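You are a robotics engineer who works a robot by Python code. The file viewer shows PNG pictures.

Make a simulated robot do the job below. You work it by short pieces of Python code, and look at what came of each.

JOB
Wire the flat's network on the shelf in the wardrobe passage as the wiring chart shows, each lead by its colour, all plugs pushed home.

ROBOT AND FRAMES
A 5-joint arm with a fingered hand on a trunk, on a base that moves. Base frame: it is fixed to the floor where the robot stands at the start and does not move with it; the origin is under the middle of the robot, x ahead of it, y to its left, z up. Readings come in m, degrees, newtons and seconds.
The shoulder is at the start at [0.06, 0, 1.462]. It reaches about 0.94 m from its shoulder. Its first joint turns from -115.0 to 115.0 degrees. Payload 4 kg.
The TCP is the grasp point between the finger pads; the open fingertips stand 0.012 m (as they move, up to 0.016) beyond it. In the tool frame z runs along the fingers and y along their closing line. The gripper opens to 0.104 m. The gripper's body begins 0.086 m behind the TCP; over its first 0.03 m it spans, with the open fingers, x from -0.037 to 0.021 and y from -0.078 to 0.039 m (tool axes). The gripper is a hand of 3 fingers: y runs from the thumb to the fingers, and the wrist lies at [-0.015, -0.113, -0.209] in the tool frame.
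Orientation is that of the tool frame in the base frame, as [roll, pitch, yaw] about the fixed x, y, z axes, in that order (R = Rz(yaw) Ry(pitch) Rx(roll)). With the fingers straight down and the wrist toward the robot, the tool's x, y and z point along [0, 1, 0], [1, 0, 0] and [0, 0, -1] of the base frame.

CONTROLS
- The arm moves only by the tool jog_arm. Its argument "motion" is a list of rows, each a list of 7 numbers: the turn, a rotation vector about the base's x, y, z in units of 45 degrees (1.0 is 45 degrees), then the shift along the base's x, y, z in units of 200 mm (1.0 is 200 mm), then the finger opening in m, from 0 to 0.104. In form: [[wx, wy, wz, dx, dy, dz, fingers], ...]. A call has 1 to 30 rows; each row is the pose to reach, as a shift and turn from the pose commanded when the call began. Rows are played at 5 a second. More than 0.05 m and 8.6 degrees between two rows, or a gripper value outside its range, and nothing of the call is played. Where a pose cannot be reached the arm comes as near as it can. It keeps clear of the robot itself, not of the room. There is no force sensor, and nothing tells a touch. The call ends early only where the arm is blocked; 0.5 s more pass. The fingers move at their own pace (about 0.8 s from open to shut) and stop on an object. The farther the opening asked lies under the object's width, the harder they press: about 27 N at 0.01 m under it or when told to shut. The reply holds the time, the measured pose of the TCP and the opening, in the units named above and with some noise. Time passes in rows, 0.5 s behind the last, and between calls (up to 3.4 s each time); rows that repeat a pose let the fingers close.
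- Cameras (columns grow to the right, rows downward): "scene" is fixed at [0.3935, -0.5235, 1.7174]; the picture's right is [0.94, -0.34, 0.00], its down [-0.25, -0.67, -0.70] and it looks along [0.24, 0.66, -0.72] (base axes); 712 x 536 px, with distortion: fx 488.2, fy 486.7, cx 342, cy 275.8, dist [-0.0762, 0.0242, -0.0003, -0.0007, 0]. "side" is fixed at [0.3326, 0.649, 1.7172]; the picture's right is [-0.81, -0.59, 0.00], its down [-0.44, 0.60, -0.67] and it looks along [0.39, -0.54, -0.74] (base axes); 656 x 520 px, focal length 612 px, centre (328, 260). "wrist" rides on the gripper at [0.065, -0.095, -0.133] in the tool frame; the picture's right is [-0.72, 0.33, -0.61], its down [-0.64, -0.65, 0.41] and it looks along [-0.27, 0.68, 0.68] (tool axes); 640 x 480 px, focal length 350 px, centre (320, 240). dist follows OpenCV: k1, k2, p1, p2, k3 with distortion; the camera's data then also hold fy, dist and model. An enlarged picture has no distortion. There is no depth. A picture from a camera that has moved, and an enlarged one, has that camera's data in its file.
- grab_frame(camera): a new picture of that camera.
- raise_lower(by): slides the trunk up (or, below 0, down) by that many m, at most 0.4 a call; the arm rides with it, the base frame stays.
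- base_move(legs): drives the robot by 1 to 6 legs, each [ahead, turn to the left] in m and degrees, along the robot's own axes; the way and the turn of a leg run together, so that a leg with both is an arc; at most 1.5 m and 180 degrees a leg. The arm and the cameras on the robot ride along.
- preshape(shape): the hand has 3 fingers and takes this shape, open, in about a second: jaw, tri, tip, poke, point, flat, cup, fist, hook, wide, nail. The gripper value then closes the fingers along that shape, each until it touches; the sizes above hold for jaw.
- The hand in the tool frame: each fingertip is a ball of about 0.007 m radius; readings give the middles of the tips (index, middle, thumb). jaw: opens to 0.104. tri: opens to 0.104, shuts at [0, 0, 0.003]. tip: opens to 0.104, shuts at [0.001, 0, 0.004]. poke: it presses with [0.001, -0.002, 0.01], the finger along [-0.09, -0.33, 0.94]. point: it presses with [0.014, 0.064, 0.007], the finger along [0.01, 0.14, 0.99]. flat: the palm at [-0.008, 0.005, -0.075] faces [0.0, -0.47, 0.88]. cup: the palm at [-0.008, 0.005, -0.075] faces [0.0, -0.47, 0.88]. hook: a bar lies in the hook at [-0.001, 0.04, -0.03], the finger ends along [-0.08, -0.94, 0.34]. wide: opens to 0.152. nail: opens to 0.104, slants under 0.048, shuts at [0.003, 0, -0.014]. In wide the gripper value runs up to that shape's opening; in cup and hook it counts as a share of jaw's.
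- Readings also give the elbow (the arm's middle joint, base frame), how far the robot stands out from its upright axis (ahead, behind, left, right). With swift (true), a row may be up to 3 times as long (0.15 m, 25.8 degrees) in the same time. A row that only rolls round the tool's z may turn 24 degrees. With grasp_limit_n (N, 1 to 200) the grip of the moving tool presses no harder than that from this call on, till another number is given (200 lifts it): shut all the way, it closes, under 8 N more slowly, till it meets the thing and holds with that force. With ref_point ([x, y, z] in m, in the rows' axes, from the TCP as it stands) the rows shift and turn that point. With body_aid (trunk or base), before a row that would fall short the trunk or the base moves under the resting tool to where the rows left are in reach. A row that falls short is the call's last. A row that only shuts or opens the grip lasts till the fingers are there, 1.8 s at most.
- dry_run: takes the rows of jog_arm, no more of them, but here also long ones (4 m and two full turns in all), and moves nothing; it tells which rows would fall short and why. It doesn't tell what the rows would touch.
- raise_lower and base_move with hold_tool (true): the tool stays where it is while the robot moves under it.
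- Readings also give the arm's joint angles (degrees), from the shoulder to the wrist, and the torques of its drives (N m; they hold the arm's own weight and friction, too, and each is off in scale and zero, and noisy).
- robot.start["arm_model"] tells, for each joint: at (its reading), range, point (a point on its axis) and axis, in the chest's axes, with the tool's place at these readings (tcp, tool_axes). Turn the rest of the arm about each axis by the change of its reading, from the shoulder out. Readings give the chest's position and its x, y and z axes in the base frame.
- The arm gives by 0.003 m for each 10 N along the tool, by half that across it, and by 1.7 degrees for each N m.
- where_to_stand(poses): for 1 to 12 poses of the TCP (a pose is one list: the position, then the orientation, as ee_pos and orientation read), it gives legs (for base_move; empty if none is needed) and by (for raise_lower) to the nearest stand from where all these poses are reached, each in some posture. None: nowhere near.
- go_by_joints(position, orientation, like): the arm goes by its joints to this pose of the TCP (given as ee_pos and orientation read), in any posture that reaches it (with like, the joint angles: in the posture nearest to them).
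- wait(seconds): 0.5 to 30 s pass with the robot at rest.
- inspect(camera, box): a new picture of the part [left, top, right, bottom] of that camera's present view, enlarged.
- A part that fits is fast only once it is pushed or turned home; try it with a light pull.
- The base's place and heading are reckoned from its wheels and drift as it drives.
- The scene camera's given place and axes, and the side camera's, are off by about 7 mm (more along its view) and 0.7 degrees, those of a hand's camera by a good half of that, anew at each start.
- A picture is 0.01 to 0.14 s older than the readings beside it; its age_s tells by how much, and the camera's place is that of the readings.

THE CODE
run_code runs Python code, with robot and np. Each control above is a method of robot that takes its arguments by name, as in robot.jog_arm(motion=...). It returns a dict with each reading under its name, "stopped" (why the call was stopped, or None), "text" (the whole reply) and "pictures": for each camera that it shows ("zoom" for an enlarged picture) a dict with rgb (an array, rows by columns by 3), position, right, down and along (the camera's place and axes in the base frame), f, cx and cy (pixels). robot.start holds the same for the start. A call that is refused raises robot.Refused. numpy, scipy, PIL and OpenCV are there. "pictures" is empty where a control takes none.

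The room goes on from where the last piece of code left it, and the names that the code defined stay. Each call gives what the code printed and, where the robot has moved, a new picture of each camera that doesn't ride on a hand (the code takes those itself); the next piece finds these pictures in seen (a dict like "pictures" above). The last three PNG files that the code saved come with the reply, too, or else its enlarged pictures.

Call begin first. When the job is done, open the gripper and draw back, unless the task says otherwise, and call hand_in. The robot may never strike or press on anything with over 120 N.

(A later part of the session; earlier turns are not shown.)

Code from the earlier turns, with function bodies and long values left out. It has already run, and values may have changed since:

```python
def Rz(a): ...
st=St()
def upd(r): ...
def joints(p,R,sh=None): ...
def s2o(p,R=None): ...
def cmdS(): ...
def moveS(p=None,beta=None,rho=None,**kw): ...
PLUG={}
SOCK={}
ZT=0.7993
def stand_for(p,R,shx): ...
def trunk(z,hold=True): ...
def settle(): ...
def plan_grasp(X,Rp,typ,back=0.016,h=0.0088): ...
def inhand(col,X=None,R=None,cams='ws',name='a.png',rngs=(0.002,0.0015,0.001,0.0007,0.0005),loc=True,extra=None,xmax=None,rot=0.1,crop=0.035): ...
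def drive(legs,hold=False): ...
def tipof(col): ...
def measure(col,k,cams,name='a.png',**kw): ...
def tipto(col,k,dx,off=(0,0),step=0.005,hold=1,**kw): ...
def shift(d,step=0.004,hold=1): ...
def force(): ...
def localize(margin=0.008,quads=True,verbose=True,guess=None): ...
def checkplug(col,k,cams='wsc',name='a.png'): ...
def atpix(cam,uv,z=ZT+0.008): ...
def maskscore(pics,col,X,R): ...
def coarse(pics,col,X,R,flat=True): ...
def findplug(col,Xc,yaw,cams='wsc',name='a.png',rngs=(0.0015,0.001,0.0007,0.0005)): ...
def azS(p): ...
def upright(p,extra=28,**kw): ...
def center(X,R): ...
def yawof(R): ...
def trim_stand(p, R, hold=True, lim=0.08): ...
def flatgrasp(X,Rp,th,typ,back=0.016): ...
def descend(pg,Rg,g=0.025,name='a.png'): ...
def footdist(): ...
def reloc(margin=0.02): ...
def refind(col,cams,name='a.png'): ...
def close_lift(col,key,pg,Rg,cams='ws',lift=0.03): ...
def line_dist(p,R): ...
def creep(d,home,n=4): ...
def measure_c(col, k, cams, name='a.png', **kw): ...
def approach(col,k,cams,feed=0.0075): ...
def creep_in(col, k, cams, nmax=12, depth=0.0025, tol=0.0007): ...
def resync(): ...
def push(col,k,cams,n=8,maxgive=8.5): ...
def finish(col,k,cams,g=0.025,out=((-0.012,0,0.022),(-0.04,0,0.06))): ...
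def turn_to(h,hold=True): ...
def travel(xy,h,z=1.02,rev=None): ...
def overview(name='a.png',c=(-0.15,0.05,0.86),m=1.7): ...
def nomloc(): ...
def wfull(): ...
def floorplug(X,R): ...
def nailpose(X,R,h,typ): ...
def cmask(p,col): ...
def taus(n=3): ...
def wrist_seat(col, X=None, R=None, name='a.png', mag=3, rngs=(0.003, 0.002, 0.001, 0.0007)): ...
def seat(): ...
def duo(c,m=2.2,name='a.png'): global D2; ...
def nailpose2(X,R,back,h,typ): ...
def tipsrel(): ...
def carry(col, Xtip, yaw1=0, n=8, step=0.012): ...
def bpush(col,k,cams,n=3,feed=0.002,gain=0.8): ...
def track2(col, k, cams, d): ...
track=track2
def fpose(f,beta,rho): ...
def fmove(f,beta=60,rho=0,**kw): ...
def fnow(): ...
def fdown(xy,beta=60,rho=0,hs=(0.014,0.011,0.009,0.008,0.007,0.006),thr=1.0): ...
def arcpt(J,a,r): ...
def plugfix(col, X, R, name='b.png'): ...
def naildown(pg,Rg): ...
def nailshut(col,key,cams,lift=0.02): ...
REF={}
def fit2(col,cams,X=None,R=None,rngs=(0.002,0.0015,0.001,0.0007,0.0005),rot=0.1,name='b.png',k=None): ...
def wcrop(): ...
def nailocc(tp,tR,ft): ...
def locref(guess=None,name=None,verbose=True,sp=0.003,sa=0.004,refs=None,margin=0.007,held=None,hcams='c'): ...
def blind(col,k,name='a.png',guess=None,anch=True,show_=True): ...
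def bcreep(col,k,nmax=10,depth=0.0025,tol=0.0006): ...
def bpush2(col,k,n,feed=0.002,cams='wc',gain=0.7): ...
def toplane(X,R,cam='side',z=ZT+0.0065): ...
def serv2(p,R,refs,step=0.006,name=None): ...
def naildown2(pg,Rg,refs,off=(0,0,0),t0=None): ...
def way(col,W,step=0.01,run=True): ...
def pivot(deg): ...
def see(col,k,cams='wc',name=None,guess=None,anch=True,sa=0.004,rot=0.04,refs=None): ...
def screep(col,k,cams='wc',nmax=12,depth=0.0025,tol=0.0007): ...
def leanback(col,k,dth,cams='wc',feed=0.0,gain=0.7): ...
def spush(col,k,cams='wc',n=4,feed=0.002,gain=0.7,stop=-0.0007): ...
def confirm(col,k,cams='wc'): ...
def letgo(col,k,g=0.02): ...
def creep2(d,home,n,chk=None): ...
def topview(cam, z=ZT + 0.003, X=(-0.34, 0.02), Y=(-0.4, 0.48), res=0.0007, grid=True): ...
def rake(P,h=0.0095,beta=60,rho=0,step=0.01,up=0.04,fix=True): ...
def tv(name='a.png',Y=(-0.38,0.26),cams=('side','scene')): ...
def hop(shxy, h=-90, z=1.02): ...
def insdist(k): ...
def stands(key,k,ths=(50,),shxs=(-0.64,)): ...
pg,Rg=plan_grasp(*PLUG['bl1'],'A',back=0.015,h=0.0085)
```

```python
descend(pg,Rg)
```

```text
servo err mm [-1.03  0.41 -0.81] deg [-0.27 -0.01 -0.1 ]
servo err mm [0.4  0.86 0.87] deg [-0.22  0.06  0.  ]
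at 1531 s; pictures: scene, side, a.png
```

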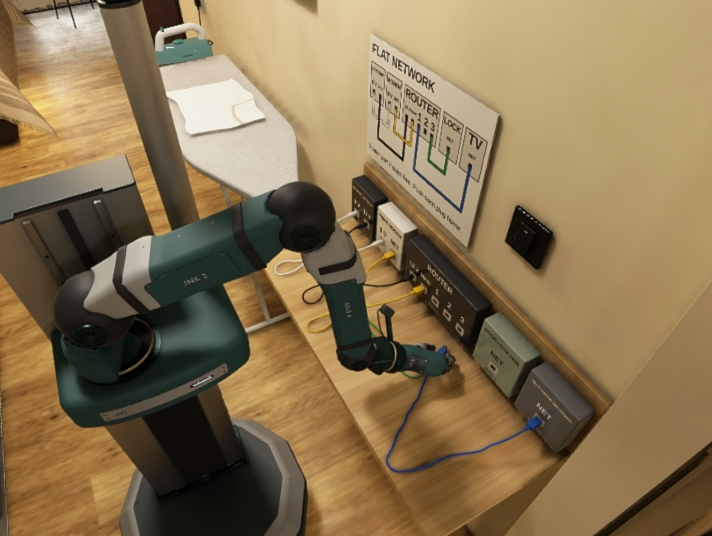

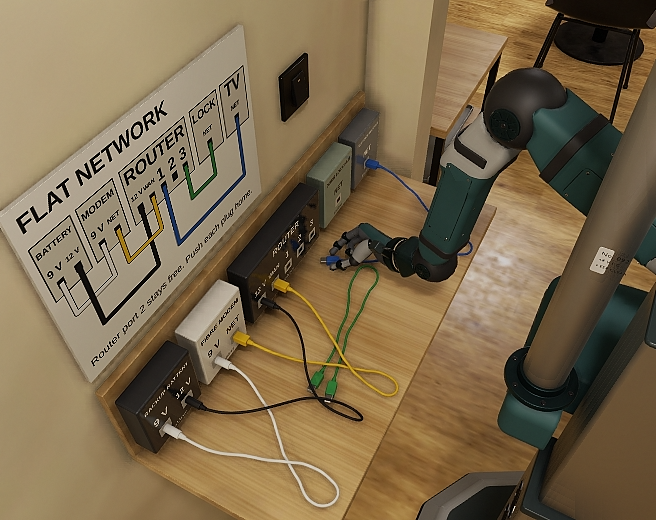

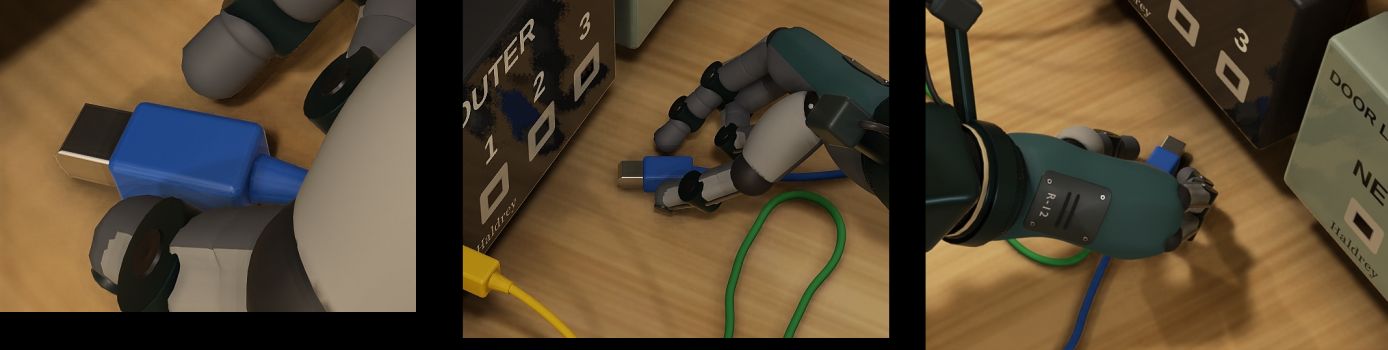

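```python
close_lift('blue','bl1',pg,Rg,cams='ws',lift=0.04)
d=insdist('r1')
```

```text
servo err mm [ 0.04 -1.04  1.51] deg [-0.3   0.03 -0.14]
servo err mm [-0.59 -0.64  0.75] deg [-0.28 -0.03 -0.14]
5 0.0111 [[0.0011, 0.0119, 0.0039], [-0.0098, -0.0029, -0.0508], [0.0007, -0.0157, 0.0029]]
20 0.0084 [[0.0011, 0.0112, 0.0036], [-0.0074, -0.0023, -0.0576], [0.0012, -0.0138, 0.0031]]
200 0.0069 [[0.0012, 0.0102, 0.0034], [-0.0074, -0.0023, -0.0576], [0.0012, -0.0138, 0.0031]]
blue X [-0.0332 -0.043   0.8049] rpy [-1.6  3.5 27.1] n [50, 43, 48, 36] med 0.62
  pinch in plug frame mm [-15.6  -1.3   2.6] a_tool [0.584 0.013 0.812] b_tool [-0.01  -1.     0.023] w 0.0069
blue X [-0.0326 -0.0426  0.8429] rpy [ 0.8  1.4 29.4] n [57, 44, 69, 42] med 0.45
  pinch in plug frame mm [-15.4  -1.2   3.1] a_tool [ 0.615 -0.027  0.788] b_tool [-0.003 -1.    -0.031] w 0.0074
drive -0.528 base then [-0.6357  0.6696] reach 0.622 J1 44.9
at 1537 s; pictures: scene, side, a.png
```

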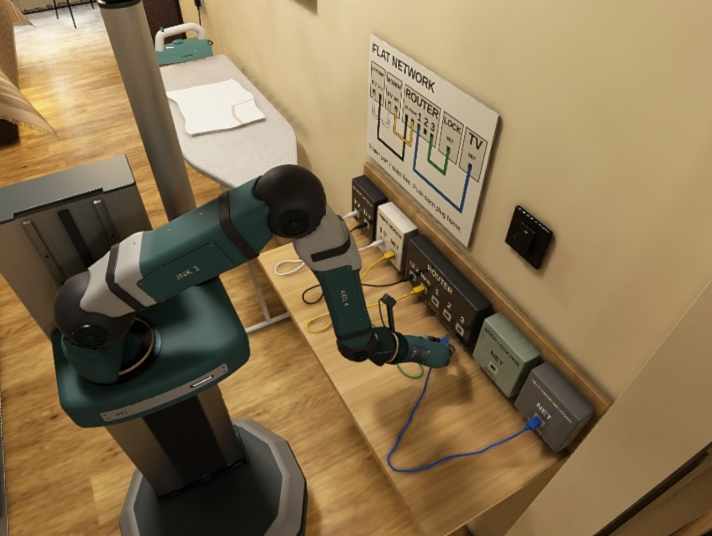

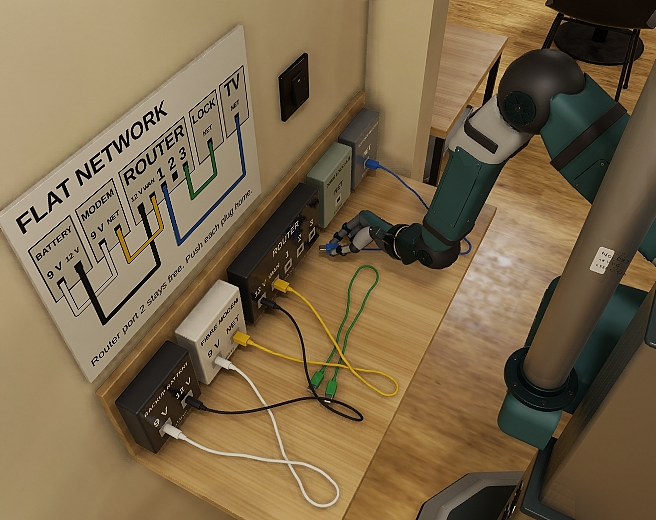

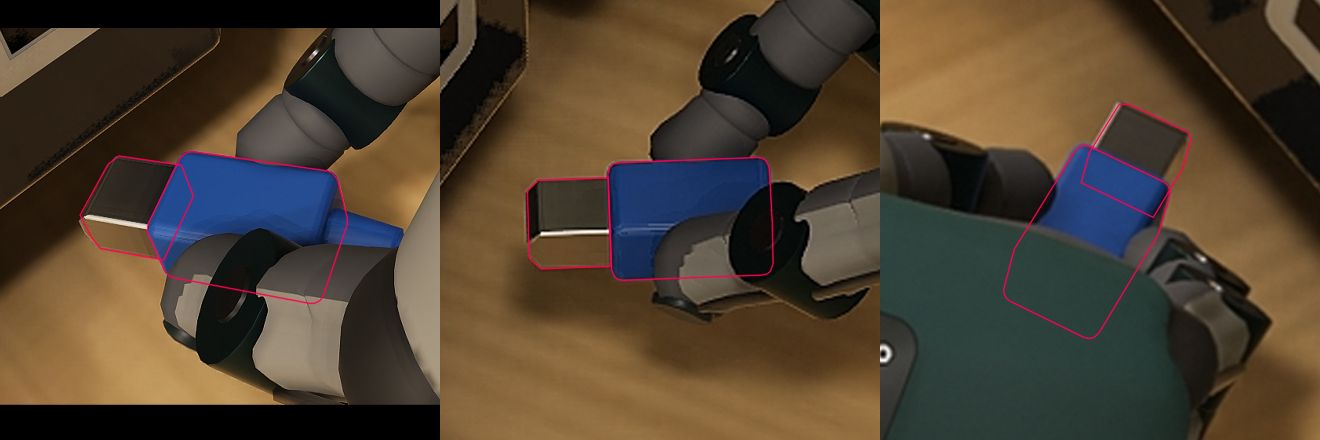

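```python
home=np.array([-0.062,-0.042,0.858])
creep2(-0.46,home,9);resync()
moveS([-0.06,0.0,0.864],step=0.01,hold=1)
localize(0.014);inhand('blue',cams='wc',loc=False);st.tso=st.tp-st.Rso@st.cmd_p;st.dR=st.tR@cmdS()[1].T
d=insdist('r1');print(footdist())
```

```text
base [ -0.6401   0.191  -90.6192] sh [-0.6407  0.131   1.1631]
base [ -0.6392   0.2423 -90.6043] sh [-0.6399  0.1823  1.1649]
base [ -0.64     0.2943 -90.5117] sh [-0.6405  0.2343  1.1638]
base [ -0.638    0.3466 -90.5324] sh [-0.6386  0.2866  1.1645]
base [ -0.6385   0.3953 -90.5678] sh [-0.6391  0.3353  1.1649]
base [ -0.6379   0.4473 -90.4818] sh [-0.6384  0.3873  1.1631]
base [ -0.6368   0.4974 -90.5609] sh [-0.6373  0.4374  1.1644]
base [ -0.6373   0.5501 -90.4467] sh [-0.6377  0.4901  1.1653]
base [ -0.636    0.6006 -90.4498] sh [-0.6365  0.5406  1.1638]
loc n=11 med=0.03px tcp [-0.058  -0.0046  0.8635] true-cmd mm [ 2.03 -4.63 -0.49] deg [0.03 0.01 0.14]
blue X [-0.0402 -0.004   0.8588] rpy [ 2.2  0.5 -1.6] n [54, 47, 43, 32] med 0.53
  pinch in plug frame mm [-15.5  -1.1   2.7] a_tool [ 0.626 -0.007  0.78 ] b_tool [ 0.023 -0.999 -0.028] w 0.0089
drive -0.057 base then [-0.6349  0.6612] reach 0.616 J1 45.2
0.37590343311007585
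at 1561 s; pictures: scene, side, a.png
```

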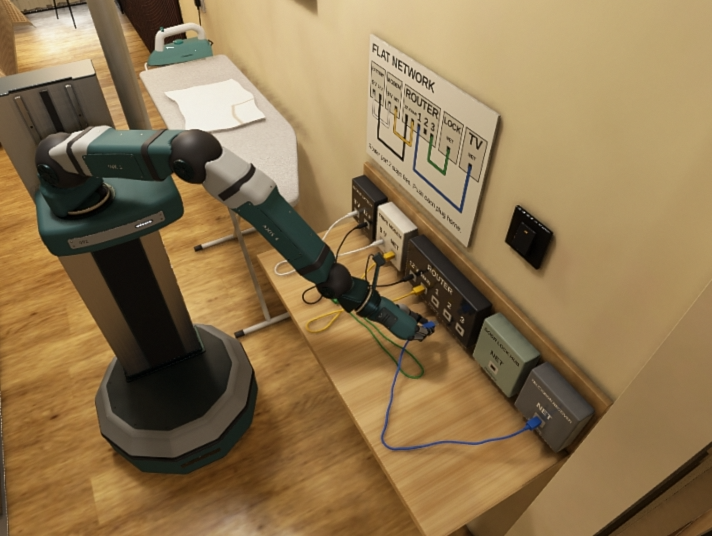

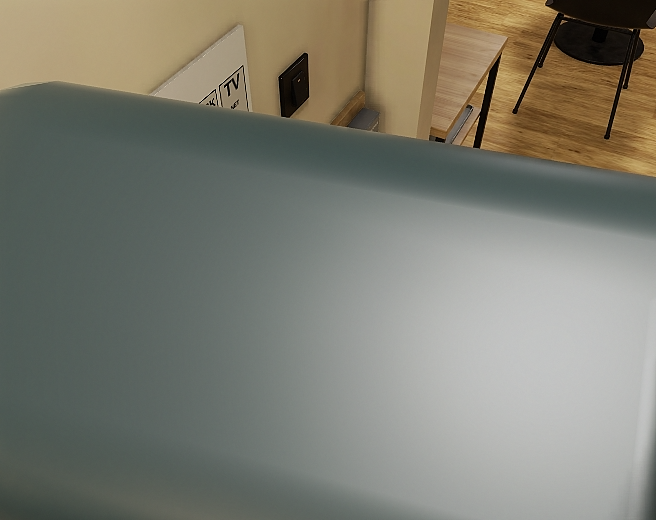

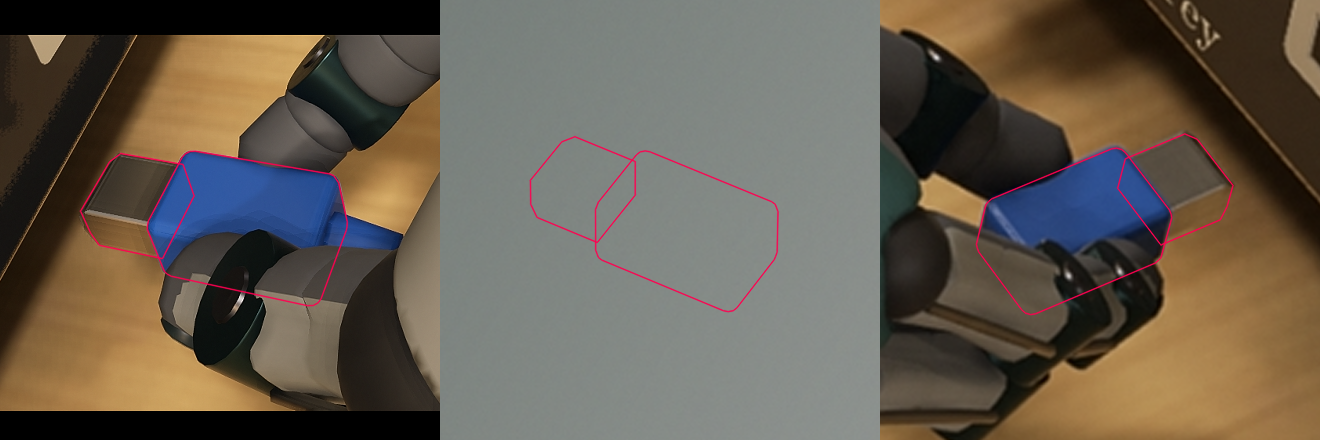

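```python
creep2(d,np.array([-0.062,-0.025,0.866]),1);resync()
localize(0.012);inhand('blue',cams='wc',loc=False,name=None);st.tso=st.tp-st.Rso@st.cmd_p;st.dR=st.tR@cmdS()[1].T
tipto('blue','r1',-0.015,wts=(1.5,1,0.7));measure('blue','r1','wc');insdist('r1')
```

```text
base [ -0.6337   0.663  -90.479 ] sh [-0.6342  0.603   1.1627]
loc n=13 med=0.03px tcp [-0.063   0.0341  0.8667] true-cmd mm [-2.42  0.19 -0.5 ] deg [-0.04  0.06  0.1 ]
blue X [-0.0454  0.0344  0.8614] rpy [-1.7  1.3 -0.8] n [58, 43, 33, 36] med 0.54
  pinch in plug frame mm [-15.3  -0.8   3. ] a_tool [ 0.615 -0.042  0.788] b_tool [-0.051 -0.999 -0.013] w 0.0071
plan beta,rho [30.8 66.3] plug rpy [-0.   0.1 -0.5] D 0.63
blue X [-0.0285  0.0462  0.8641] rpy [ 1.9 -1.5  1.1] n [60, 47, 44, 43] med 0.43
  pinch in plug frame mm [-15.2  -0.5   3. ] a_tool [ 0.633 -0.071  0.771] b_tool [-0.04  -0.997 -0.059] w 0.0083
  TIP - socket mm [-15.63   0.14   0.31] rpy [ 1.9 -1.5  1.1] tau [ -0.89 -18.42  -5.25  -1.16  -0.02]
drive -0.072 base then [-0.6341  0.7319] reach 0.667 J1 42.0
at 1565 s; pictures: scene, side, a.png
```

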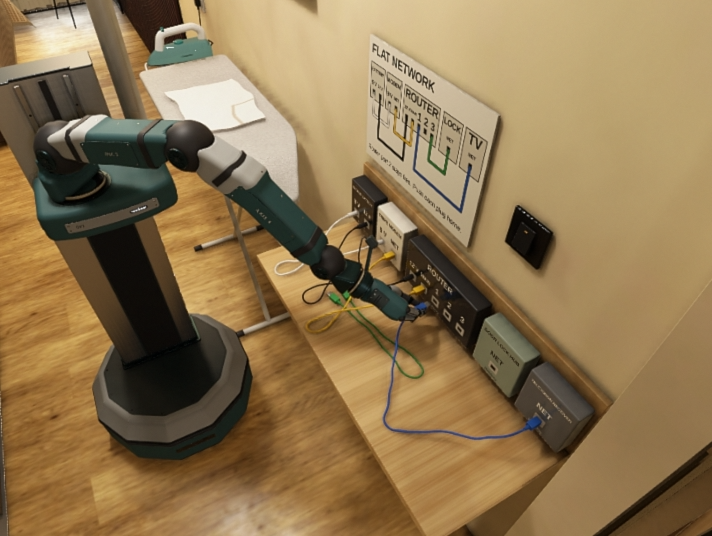

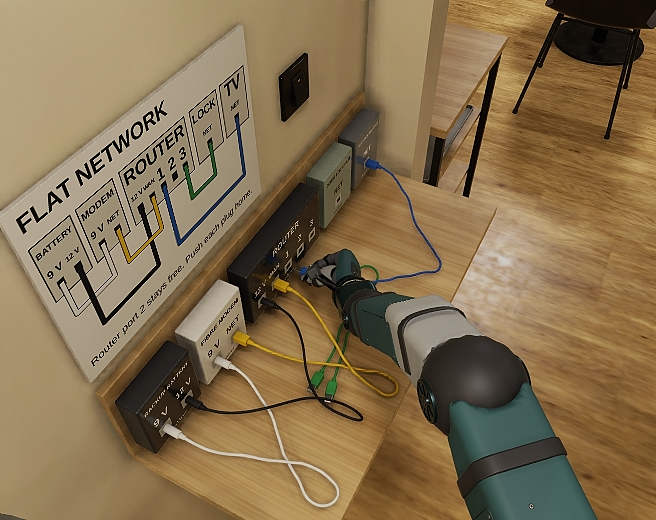

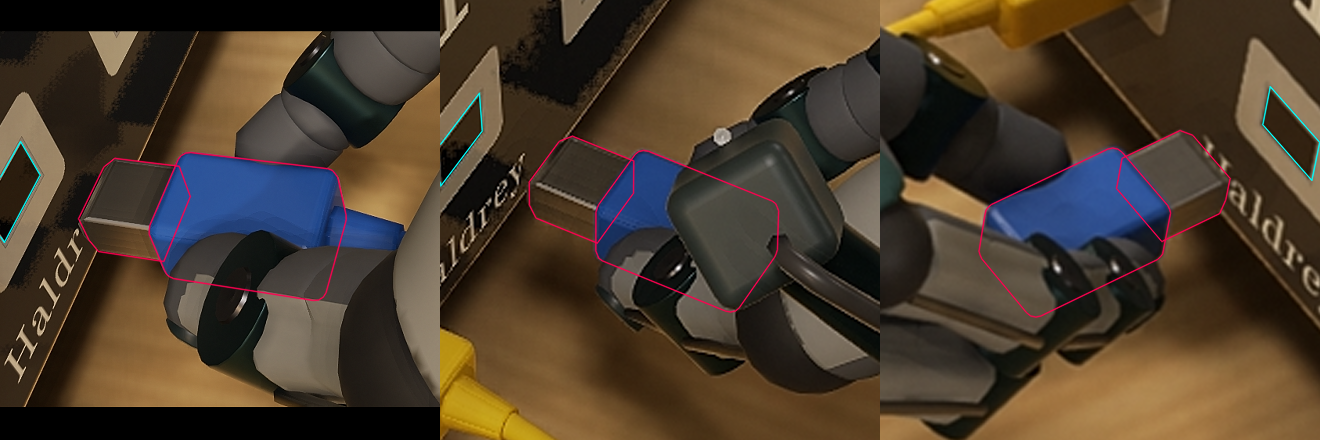

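```python
measure('blue','r1','wsc');settle();measure('blue','r1','wsc')
tipto('blue','r1',-0.006,wts=(1.5,1,0.7));measure('blue','r1','wsc');insdist('r1')
```

```text
blue X [-0.0285  0.0462  0.8641] rpy [ 2.9 -1.6  1.1] n [59, 42, 35, 36, 44, 38] med 0.49
  pinch in plug frame mm [-15.2  -0.5   3. ] a_tool [ 0.634 -0.072  0.77 ] b_tool [-0.028 -0.997 -0.07 ] w 0.0083
  TIP - socket mm [-15.59   0.17   0.32] rpy [ 2.9 -1.6  1.1] tau [ -0.89 -18.42  -5.25  -1.16  -0.02]
blue X [-0.0279  0.0463  0.8644] rpy [ 4.2 -2.  -0.7] n [56, 47, 34, 35, 47, 39] med 0.43
  pinch in plug frame mm [-15.6  -0.8   2.7] a_tool [ 0.641 -0.039  0.766] b_tool [ 0.01  -0.998 -0.06 ] w 0.0082
  TIP - socket mm [-15.06  -0.2    0.68] rpy [ 4.2 -2.  -0.7] tau [ -0.37 -18.07  -5.24  -1.09   0.07]
plan beta,rho [28.9 61.8] plug rpy [ 0.2 -0.4  2. ] D 0.636
blue X [-0.0186  0.0464  0.865 ] rpy [ 0.4 -0.6  2. ] n [60, 47, 40, 45, 34, 37] med 0.48
  pinch in plug frame mm [-15.5  -0.9   2.6] a_tool [ 0.645 -0.04   0.763] b_tool [ 0.008 -0.998 -0.06 ] w 0.0082
  TIP - socket mm [-5.69  0.55  0.93] rpy [ 0.4 -0.6  2. ] tau [ -0.1  -18.16  -5.34  -0.93   0.04]
drive -0.058 base then [-0.6336  0.7182] reach 0.656 J1 42.5
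at 1567 s; pictures: scene, side, a.png
```

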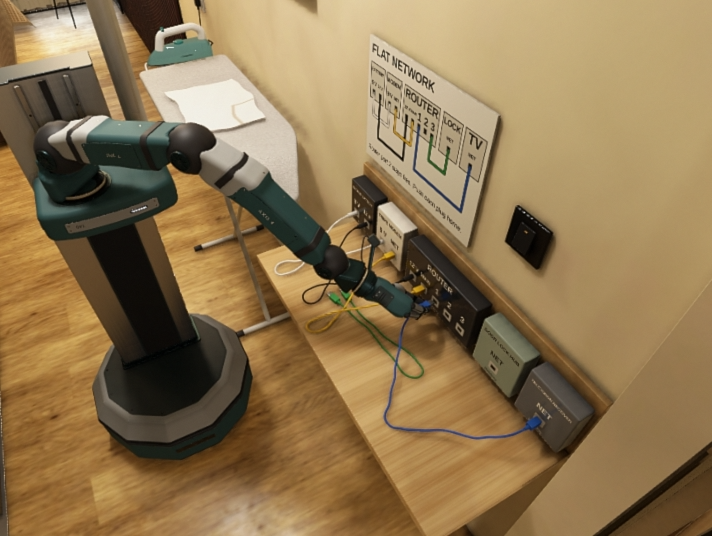

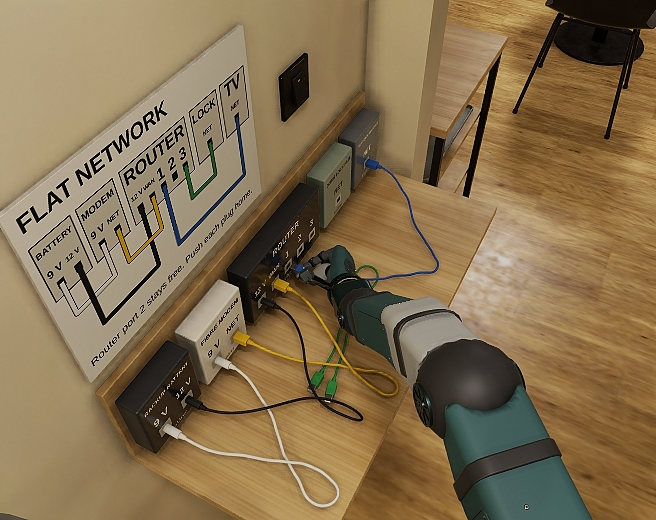

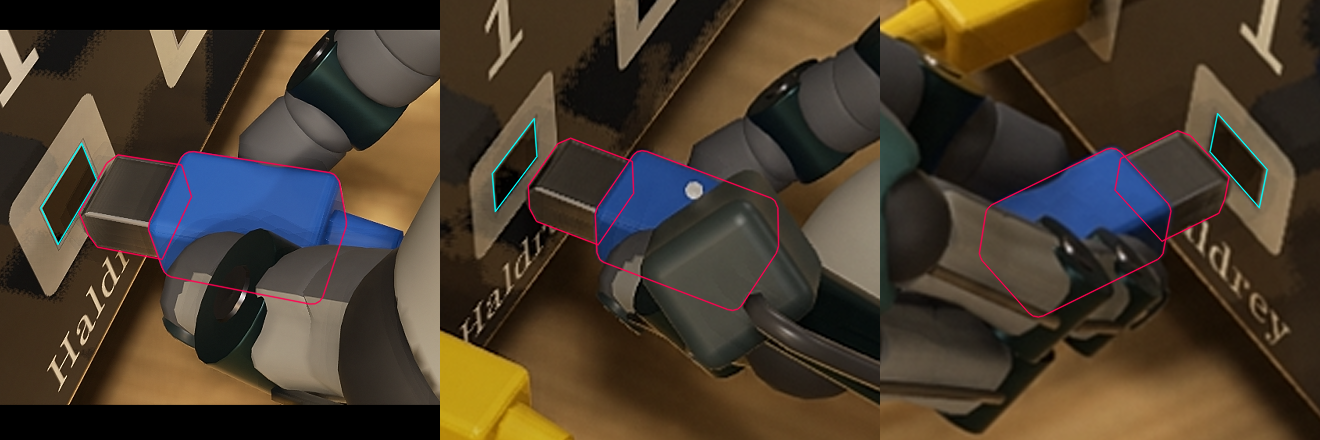

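```python
print(creep_in('blue','r1','wsc'))
```

```text
tip mm [-3.65 -0.42 -0.3 ] rpy [-0.2 -0.3  1.8] give [-0.   0.5  0.4] tau [ -0.85 -18.45  -5.1 ]
tip mm [-2.39 -0.73 -0.84] rpy [-0.3 -0.3  1.9] give [0.7 1.1 1.2] tau [ -0.65 -18.73  -6.02]
tip mm [-1.18 -0.25  0.7 ] rpy [-0.3 -0.2  2. ] give [0.6 1.3 0.2] tau [ -0.44 -18.44  -5.27]
tip mm [-0.66  0.14  0.78] rpy [ 0.7 -1.6  3. ] give [0.3 1.3 0. ] tau [ -0.03 -18.89  -5.54]
tip mm [-0.54  0.09  0.39] rpy [ 0.2 -1.2  2.8] give [-0.1  1.2 -0.2] tau [ -1.13 -18.28  -5.92]
tip mm [1.64 0.37 0.27] rpy [ 0.3 -0.6  2.8] give [-0.3  1.  -0.6] tau [ -0.27 -18.78  -4.95]
tip mm [3.13 0.41 0.14] rpy [ 0.3 -0.5  3.4] give [-0.2  1.  -0.8] tau [ -1.48 -18.89  -5.81]
True
at 1572 s; pictures: scene, side, a.png
```

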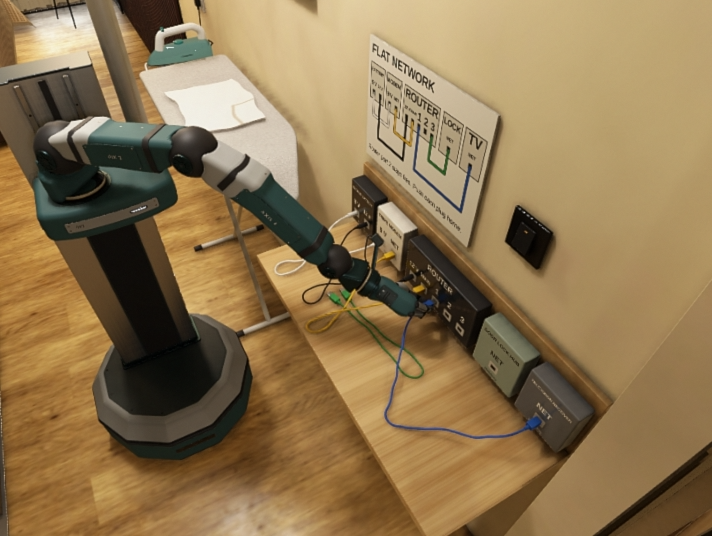

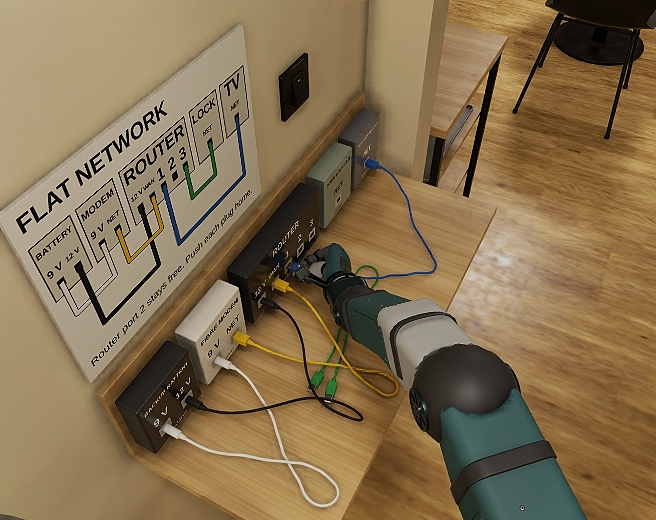

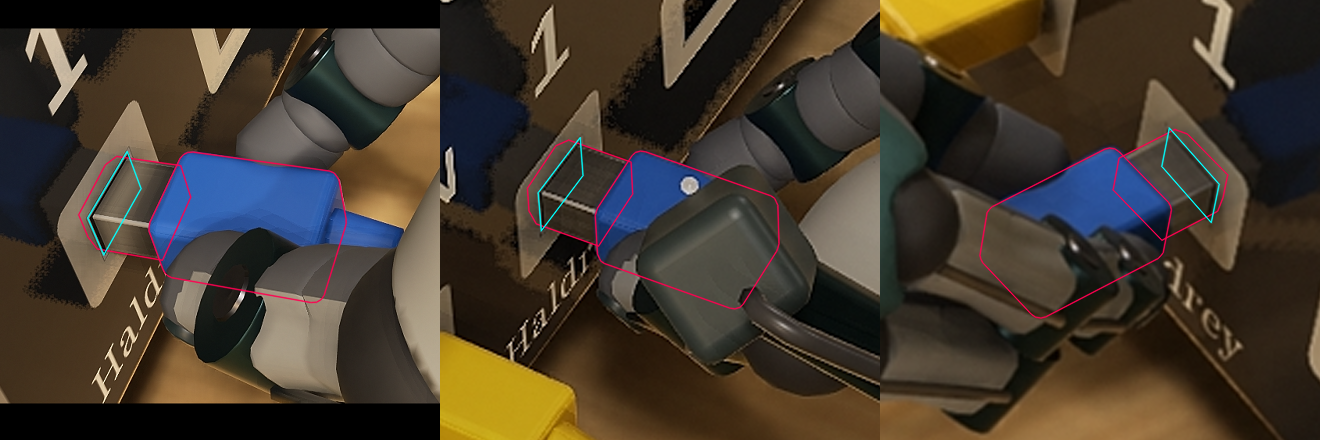

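```python
def push2(col,k,cams,n=7,maxgive=8.5):
    for i in range(n):
        a=st.pR[:,0];dy=float(np.clip(0.012*a[1],-0.0006,0.0006));dz=float(np.clip(0.012*a[2],-0.0006,0.0006))
        x,gv=track(col,k,cams,[0.003,dy,dz])
        if x>-0.0007 or gv>maxgive:break
push2('blue','r1','wsc',n=6)
```

```text
wsc shoulder mm [-6.89 -0.07  0.19] rpy [ 0.5 -0.3  2.7] give [ 0.1  1.  -0.4] tau [ -2.54 -18.5   -5.8   -1.26]
wsc shoulder mm [-6.13  0.01  0.16] rpy [ 1.2 -0.2  2.2] give [ 1.8  1.2 -0.4] tau [ -3.45 -18.96  -6.49  -1.19]
wsc shoulder mm [-5.05 -0.02  0.4 ] rpy [0.5 0.5 2.4] give [ 3.2  1.5 -0.9] tau [ -6.63 -19.26  -6.16  -1.49]
wsc shoulder mm [-1.41  0.06  0.12] rpy [ 0.2 -0.7  2.3] give [ 2.7  1.7 -0.5] tau [ -7.09 -19.06  -5.77  -1.28]
wsc shoulder mm [-0.31  0.25  0.23] rpy [ 0.7 -0.   1.8] give [ 4.4  1.8 -0.6] tau [ -8.69 -19.75  -6.17  -1.56]
at 1576 s; pictures: scene, side, a.png
```

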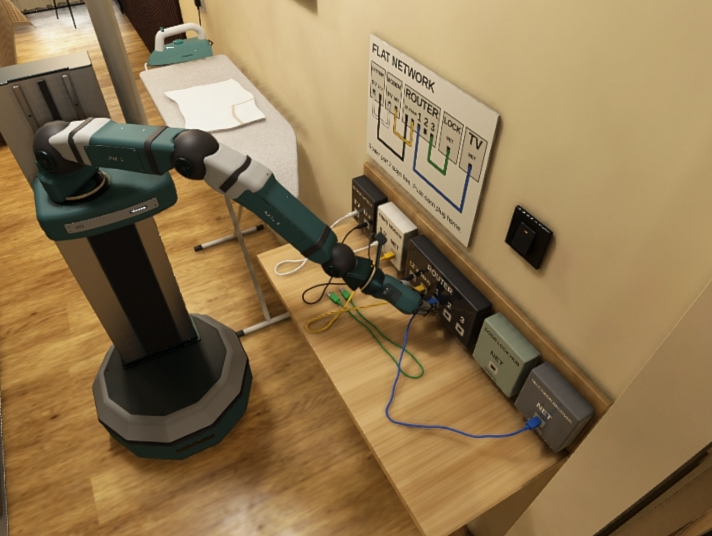

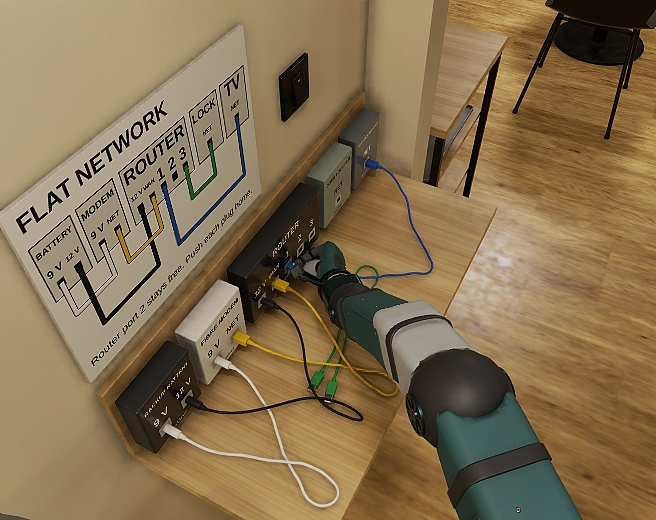

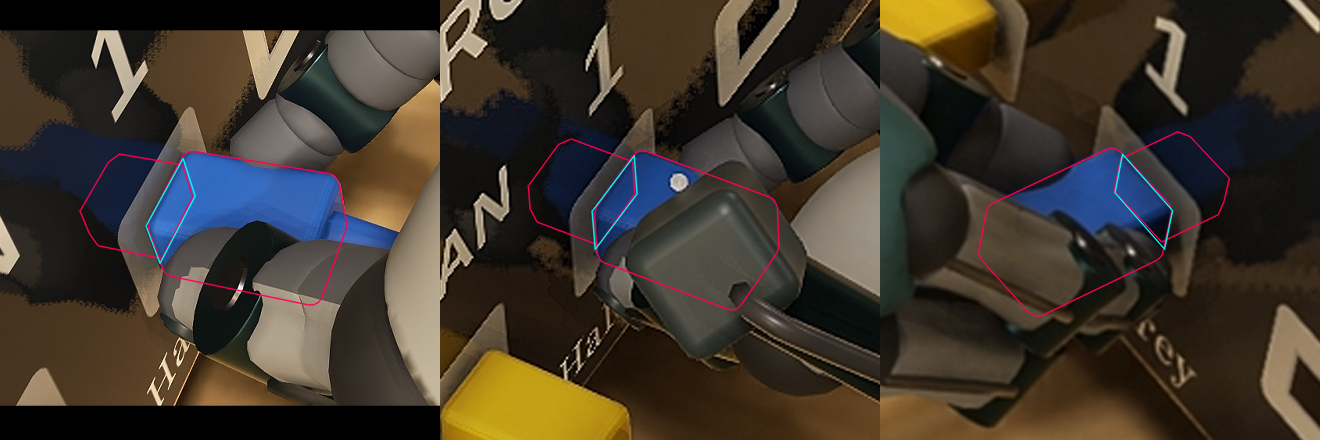

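```python
try:finish('blue','r1','wsc',g=0.021,out=((-0.010,-0.001,0.024),(-0.04,0.0,0.06)))
except Exception as e:print('ERR',e);checkplug('blue','r1','sc')
```

```text
wsc shoulder mm [-0.29  0.24  0.23] rpy [0.6 0.3 1.8] give [ 5.9  1.9 -0.8] tau [-10.58 -20.81  -7.32  -2.28]
wsc shoulder mm [-0.21  0.43  0.2 ] rpy [ 1.4 -0.   0.4] give [-0.1  1.4 -0.4] tau [ -3.47 -18.08  -5.3   -0.77]
wsc shoulder mm [-0.24  0.45  0.2 ] rpy [ 1.5 -0.1  0.4] give [ 3.1  1.5 -0.2] tau [ -5.91 -18.98  -5.47  -1.11]
coarse 6 0 shift mm [ 0.9 -1.5  1. ] yaw 0.11
loc n=9 med=0.04px tcp [-0.0651  0.0454  0.9532] true-cmd mm [ 0.19 -0.05 -0.16] deg [-0.07  0.06 -0.03]
anchored: base [ -0.6364   0.6603 -90.4005] sh [-0.6368  0.6003  1.1625]
blue X [-0.0002  0.0467  0.8643] rpy [ 1.8 -0.1  0.4] n [82, 107, 109] med 0.27
r1 shoulder - socket mm [-0.25  0.41  0.14]
at 1585 s; pictures: scene, side, a.png
```

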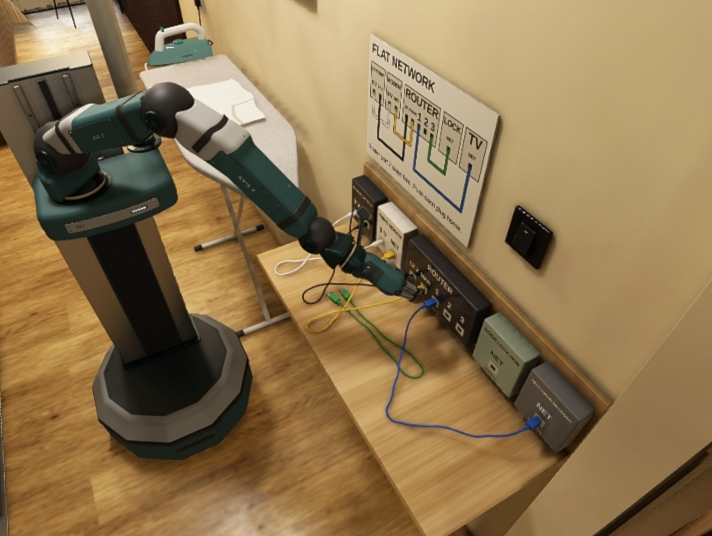

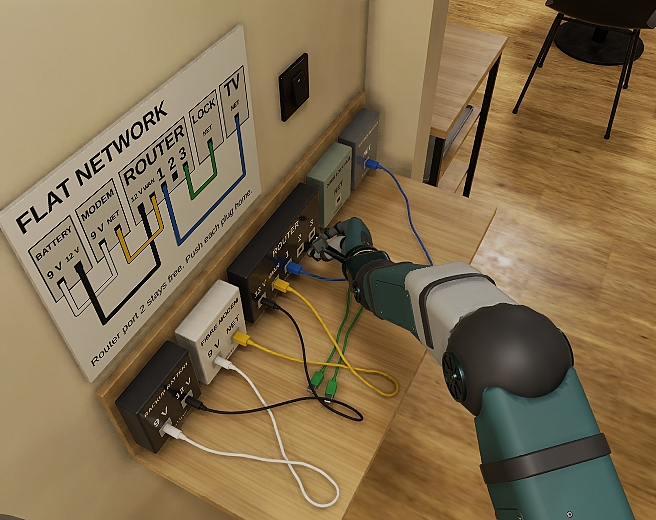

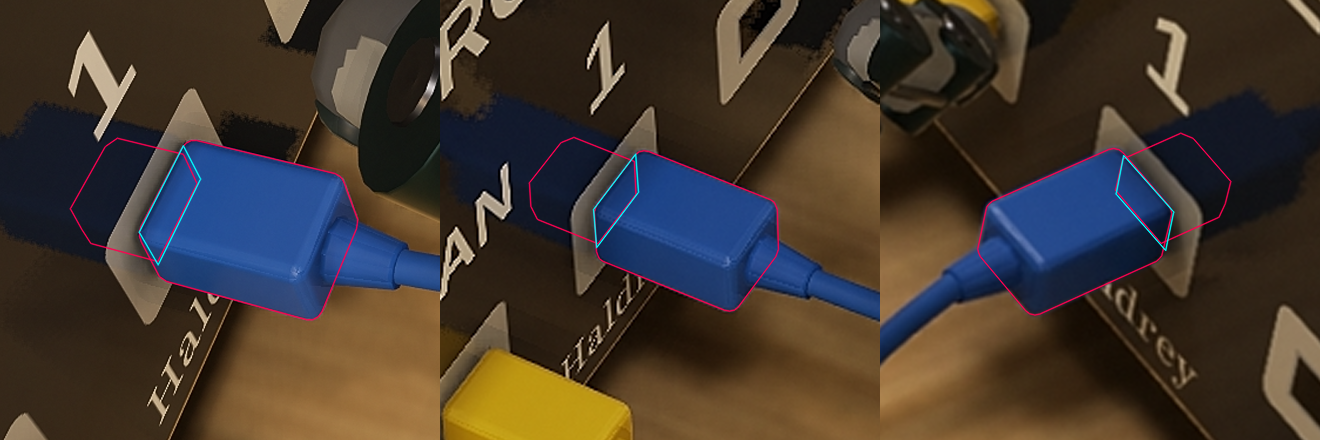

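```python
REF['r1']=('blue',np.array([-0.0002,0.0467,0.8643]),np.eye(3))
shift([-0.07,0.03,0.06],step=0.02)
moveS([-0.22,0.27,1.05],55,10)
drive([[0.42,0]],False);resync()
trunk(1.27,False);resync()
upd(robot.preshape(shape='point'));st.g=0.104
moveS([-0.2,0.1,1.0],55,10);reloc()
tv()
```

```text
base [ -0.6369   0.2374 -90.0925] sh [-0.637   0.1774  1.1614]
coarse 9 0 shift mm [-3.5 -4.1  1.1] yaw -0.01
loc n=9 med=0.03px tcp [-0.2037  0.0966  1.0009] true-cmd mm [-0.26  0.68 -0.18] deg [-0.13 -0.08 -0.12]
anchored: base [ -0.6371   0.2338 -90.2269] sh [-0.6374  0.1738  1.2706]
at 1599 s; pictures: scene, side, a.png
```

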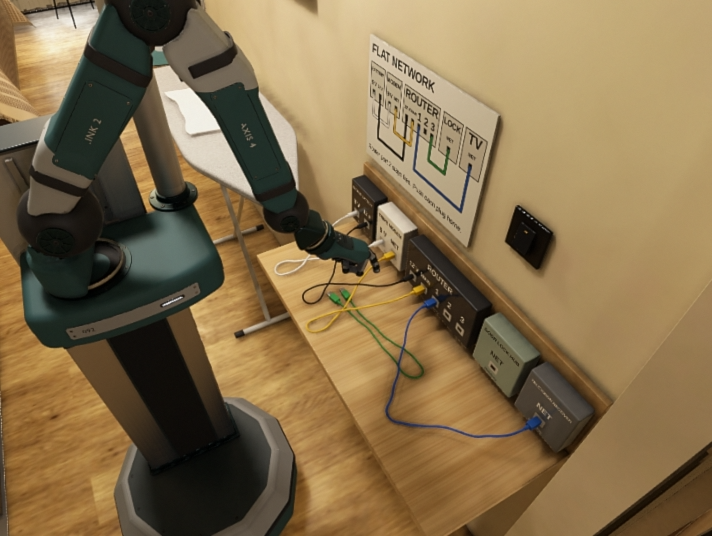

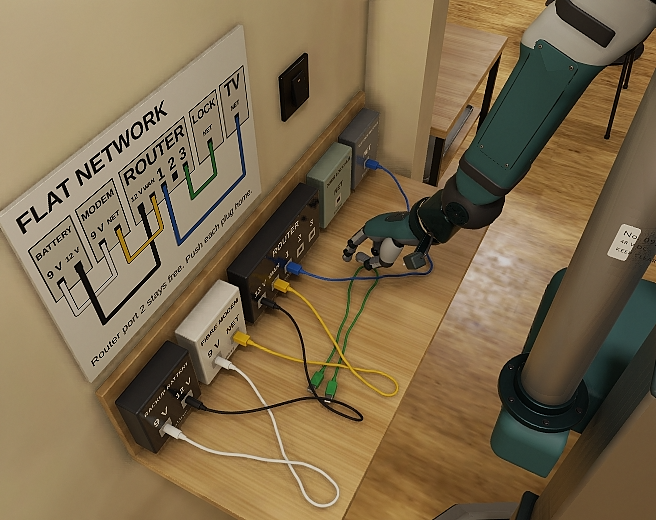

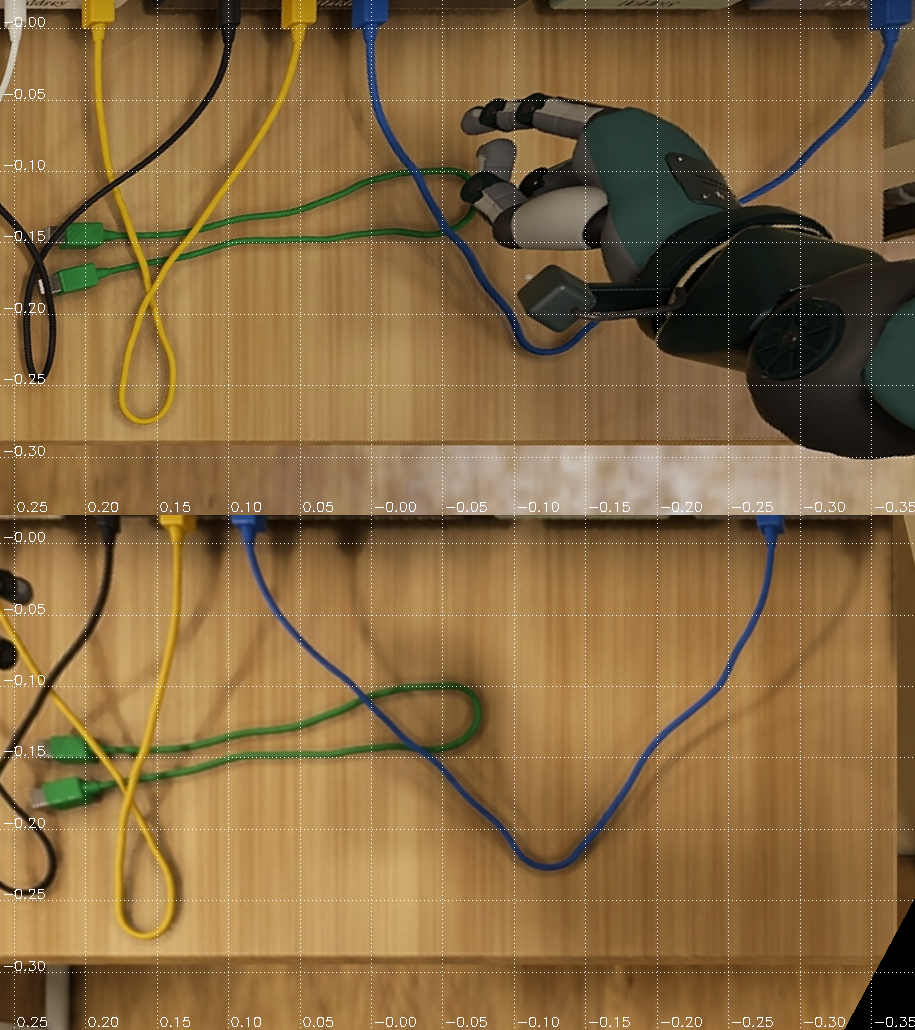

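```python
fmove([-0.12,-0.06,ZT+0.09],62,0)
rake([(-0.12,-0.061),(-0.112,-0.085),(-0.09,-0.125),(-0.075,-0.17)],h=0.0095,beta=62,up=0)
tv()
```

```text
localize failed 0
finger [-0.1197 -0.0586  0.8322] above shelf mm 32.9 True
finger [-0.1201 -0.061   0.815 ] above shelf mm 15.7 True
finger [-0.1197 -0.0613  0.8072] above shelf mm 7.9 True
localize failed 2
localize failed 2
finger [-0.1124 -0.0846  0.8079] above shelf mm 8.6 False
localize failed 0
finger [-0.0886 -0.1213  0.8092] above shelf mm 9.9 True
finger [-0.0764 -0.1732  0.8082] above shelf mm 8.9 True
at 1608 s; pictures: scene, side, a.png
```

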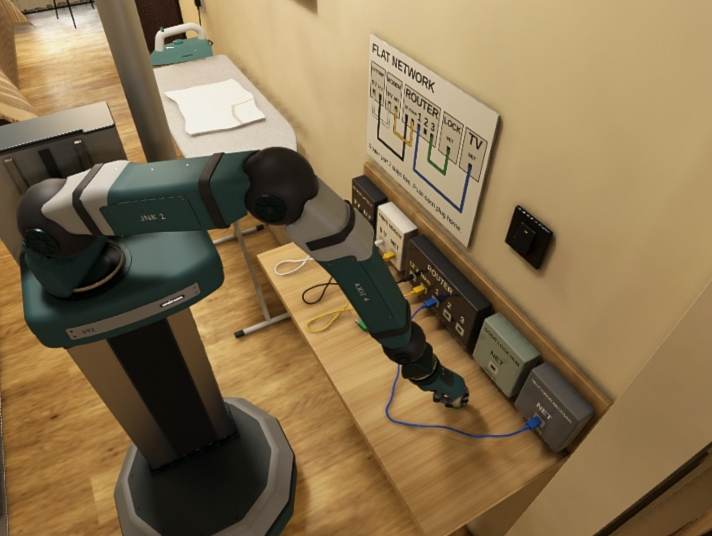

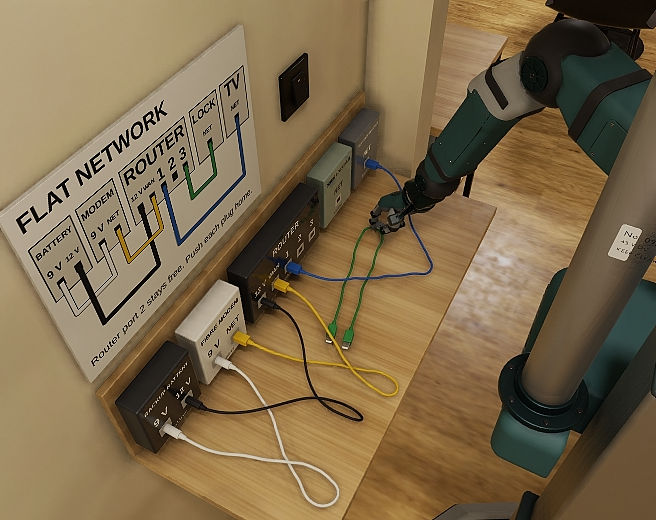

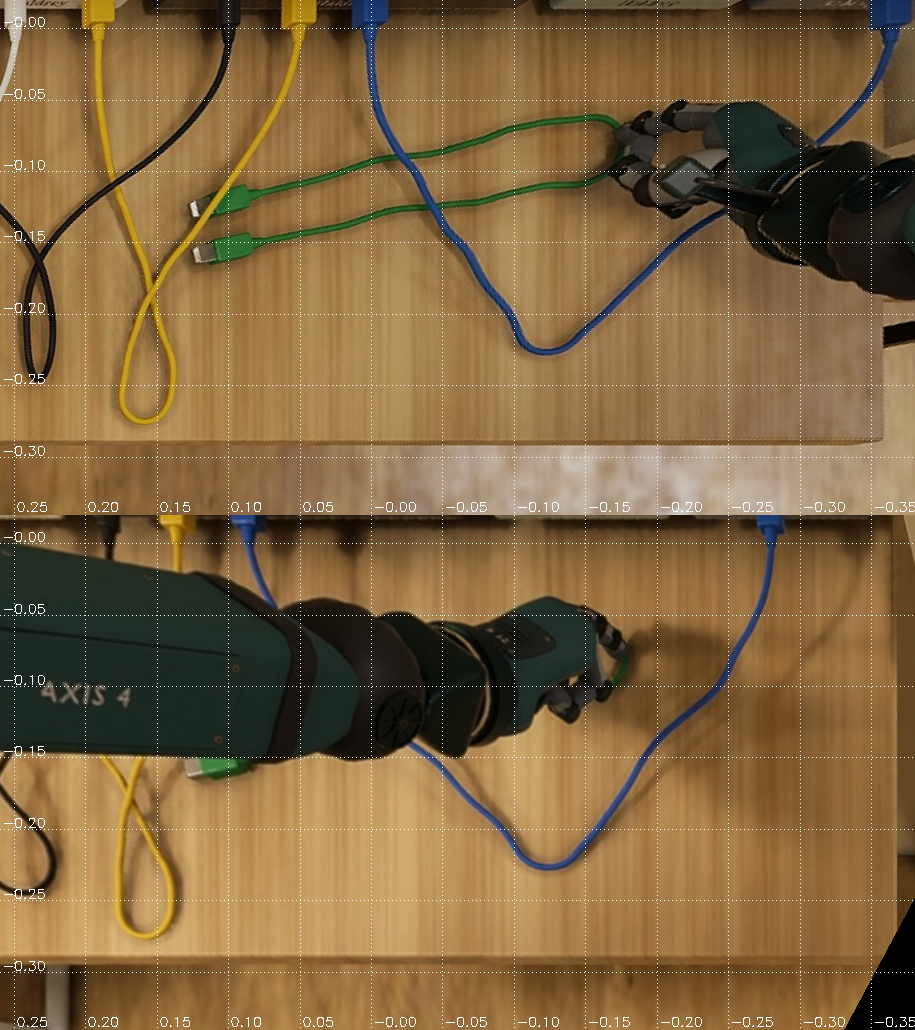

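```python
fmove([-0.06,-0.21,ZT+0.0095],62,0,step=0.01,hold=1);fnow()
fmove([-0.058,-0.262,ZT+0.0095],62,0,step=0.01,hold=1);fnow()
fmove([-0.06,-0.255,ZT+0.03],62,0,step=0.008);fmove([-0.08,-0.22,ZT+0.1],60,0,step=0.02)
moveS([-0.22,-0.2,1.0],55,10)
tv(cams=('side',))
```

```text
localize failed 2
localize failed 2
finger [-0.0604 -0.2097  0.8075] above shelf mm 8.2 False
localize failed 1
localize failed 1
finger [-0.0581 -0.2625  0.8066] above shelf mm 7.3 False
at 1615 s; pictures: scene, side, a.png
```

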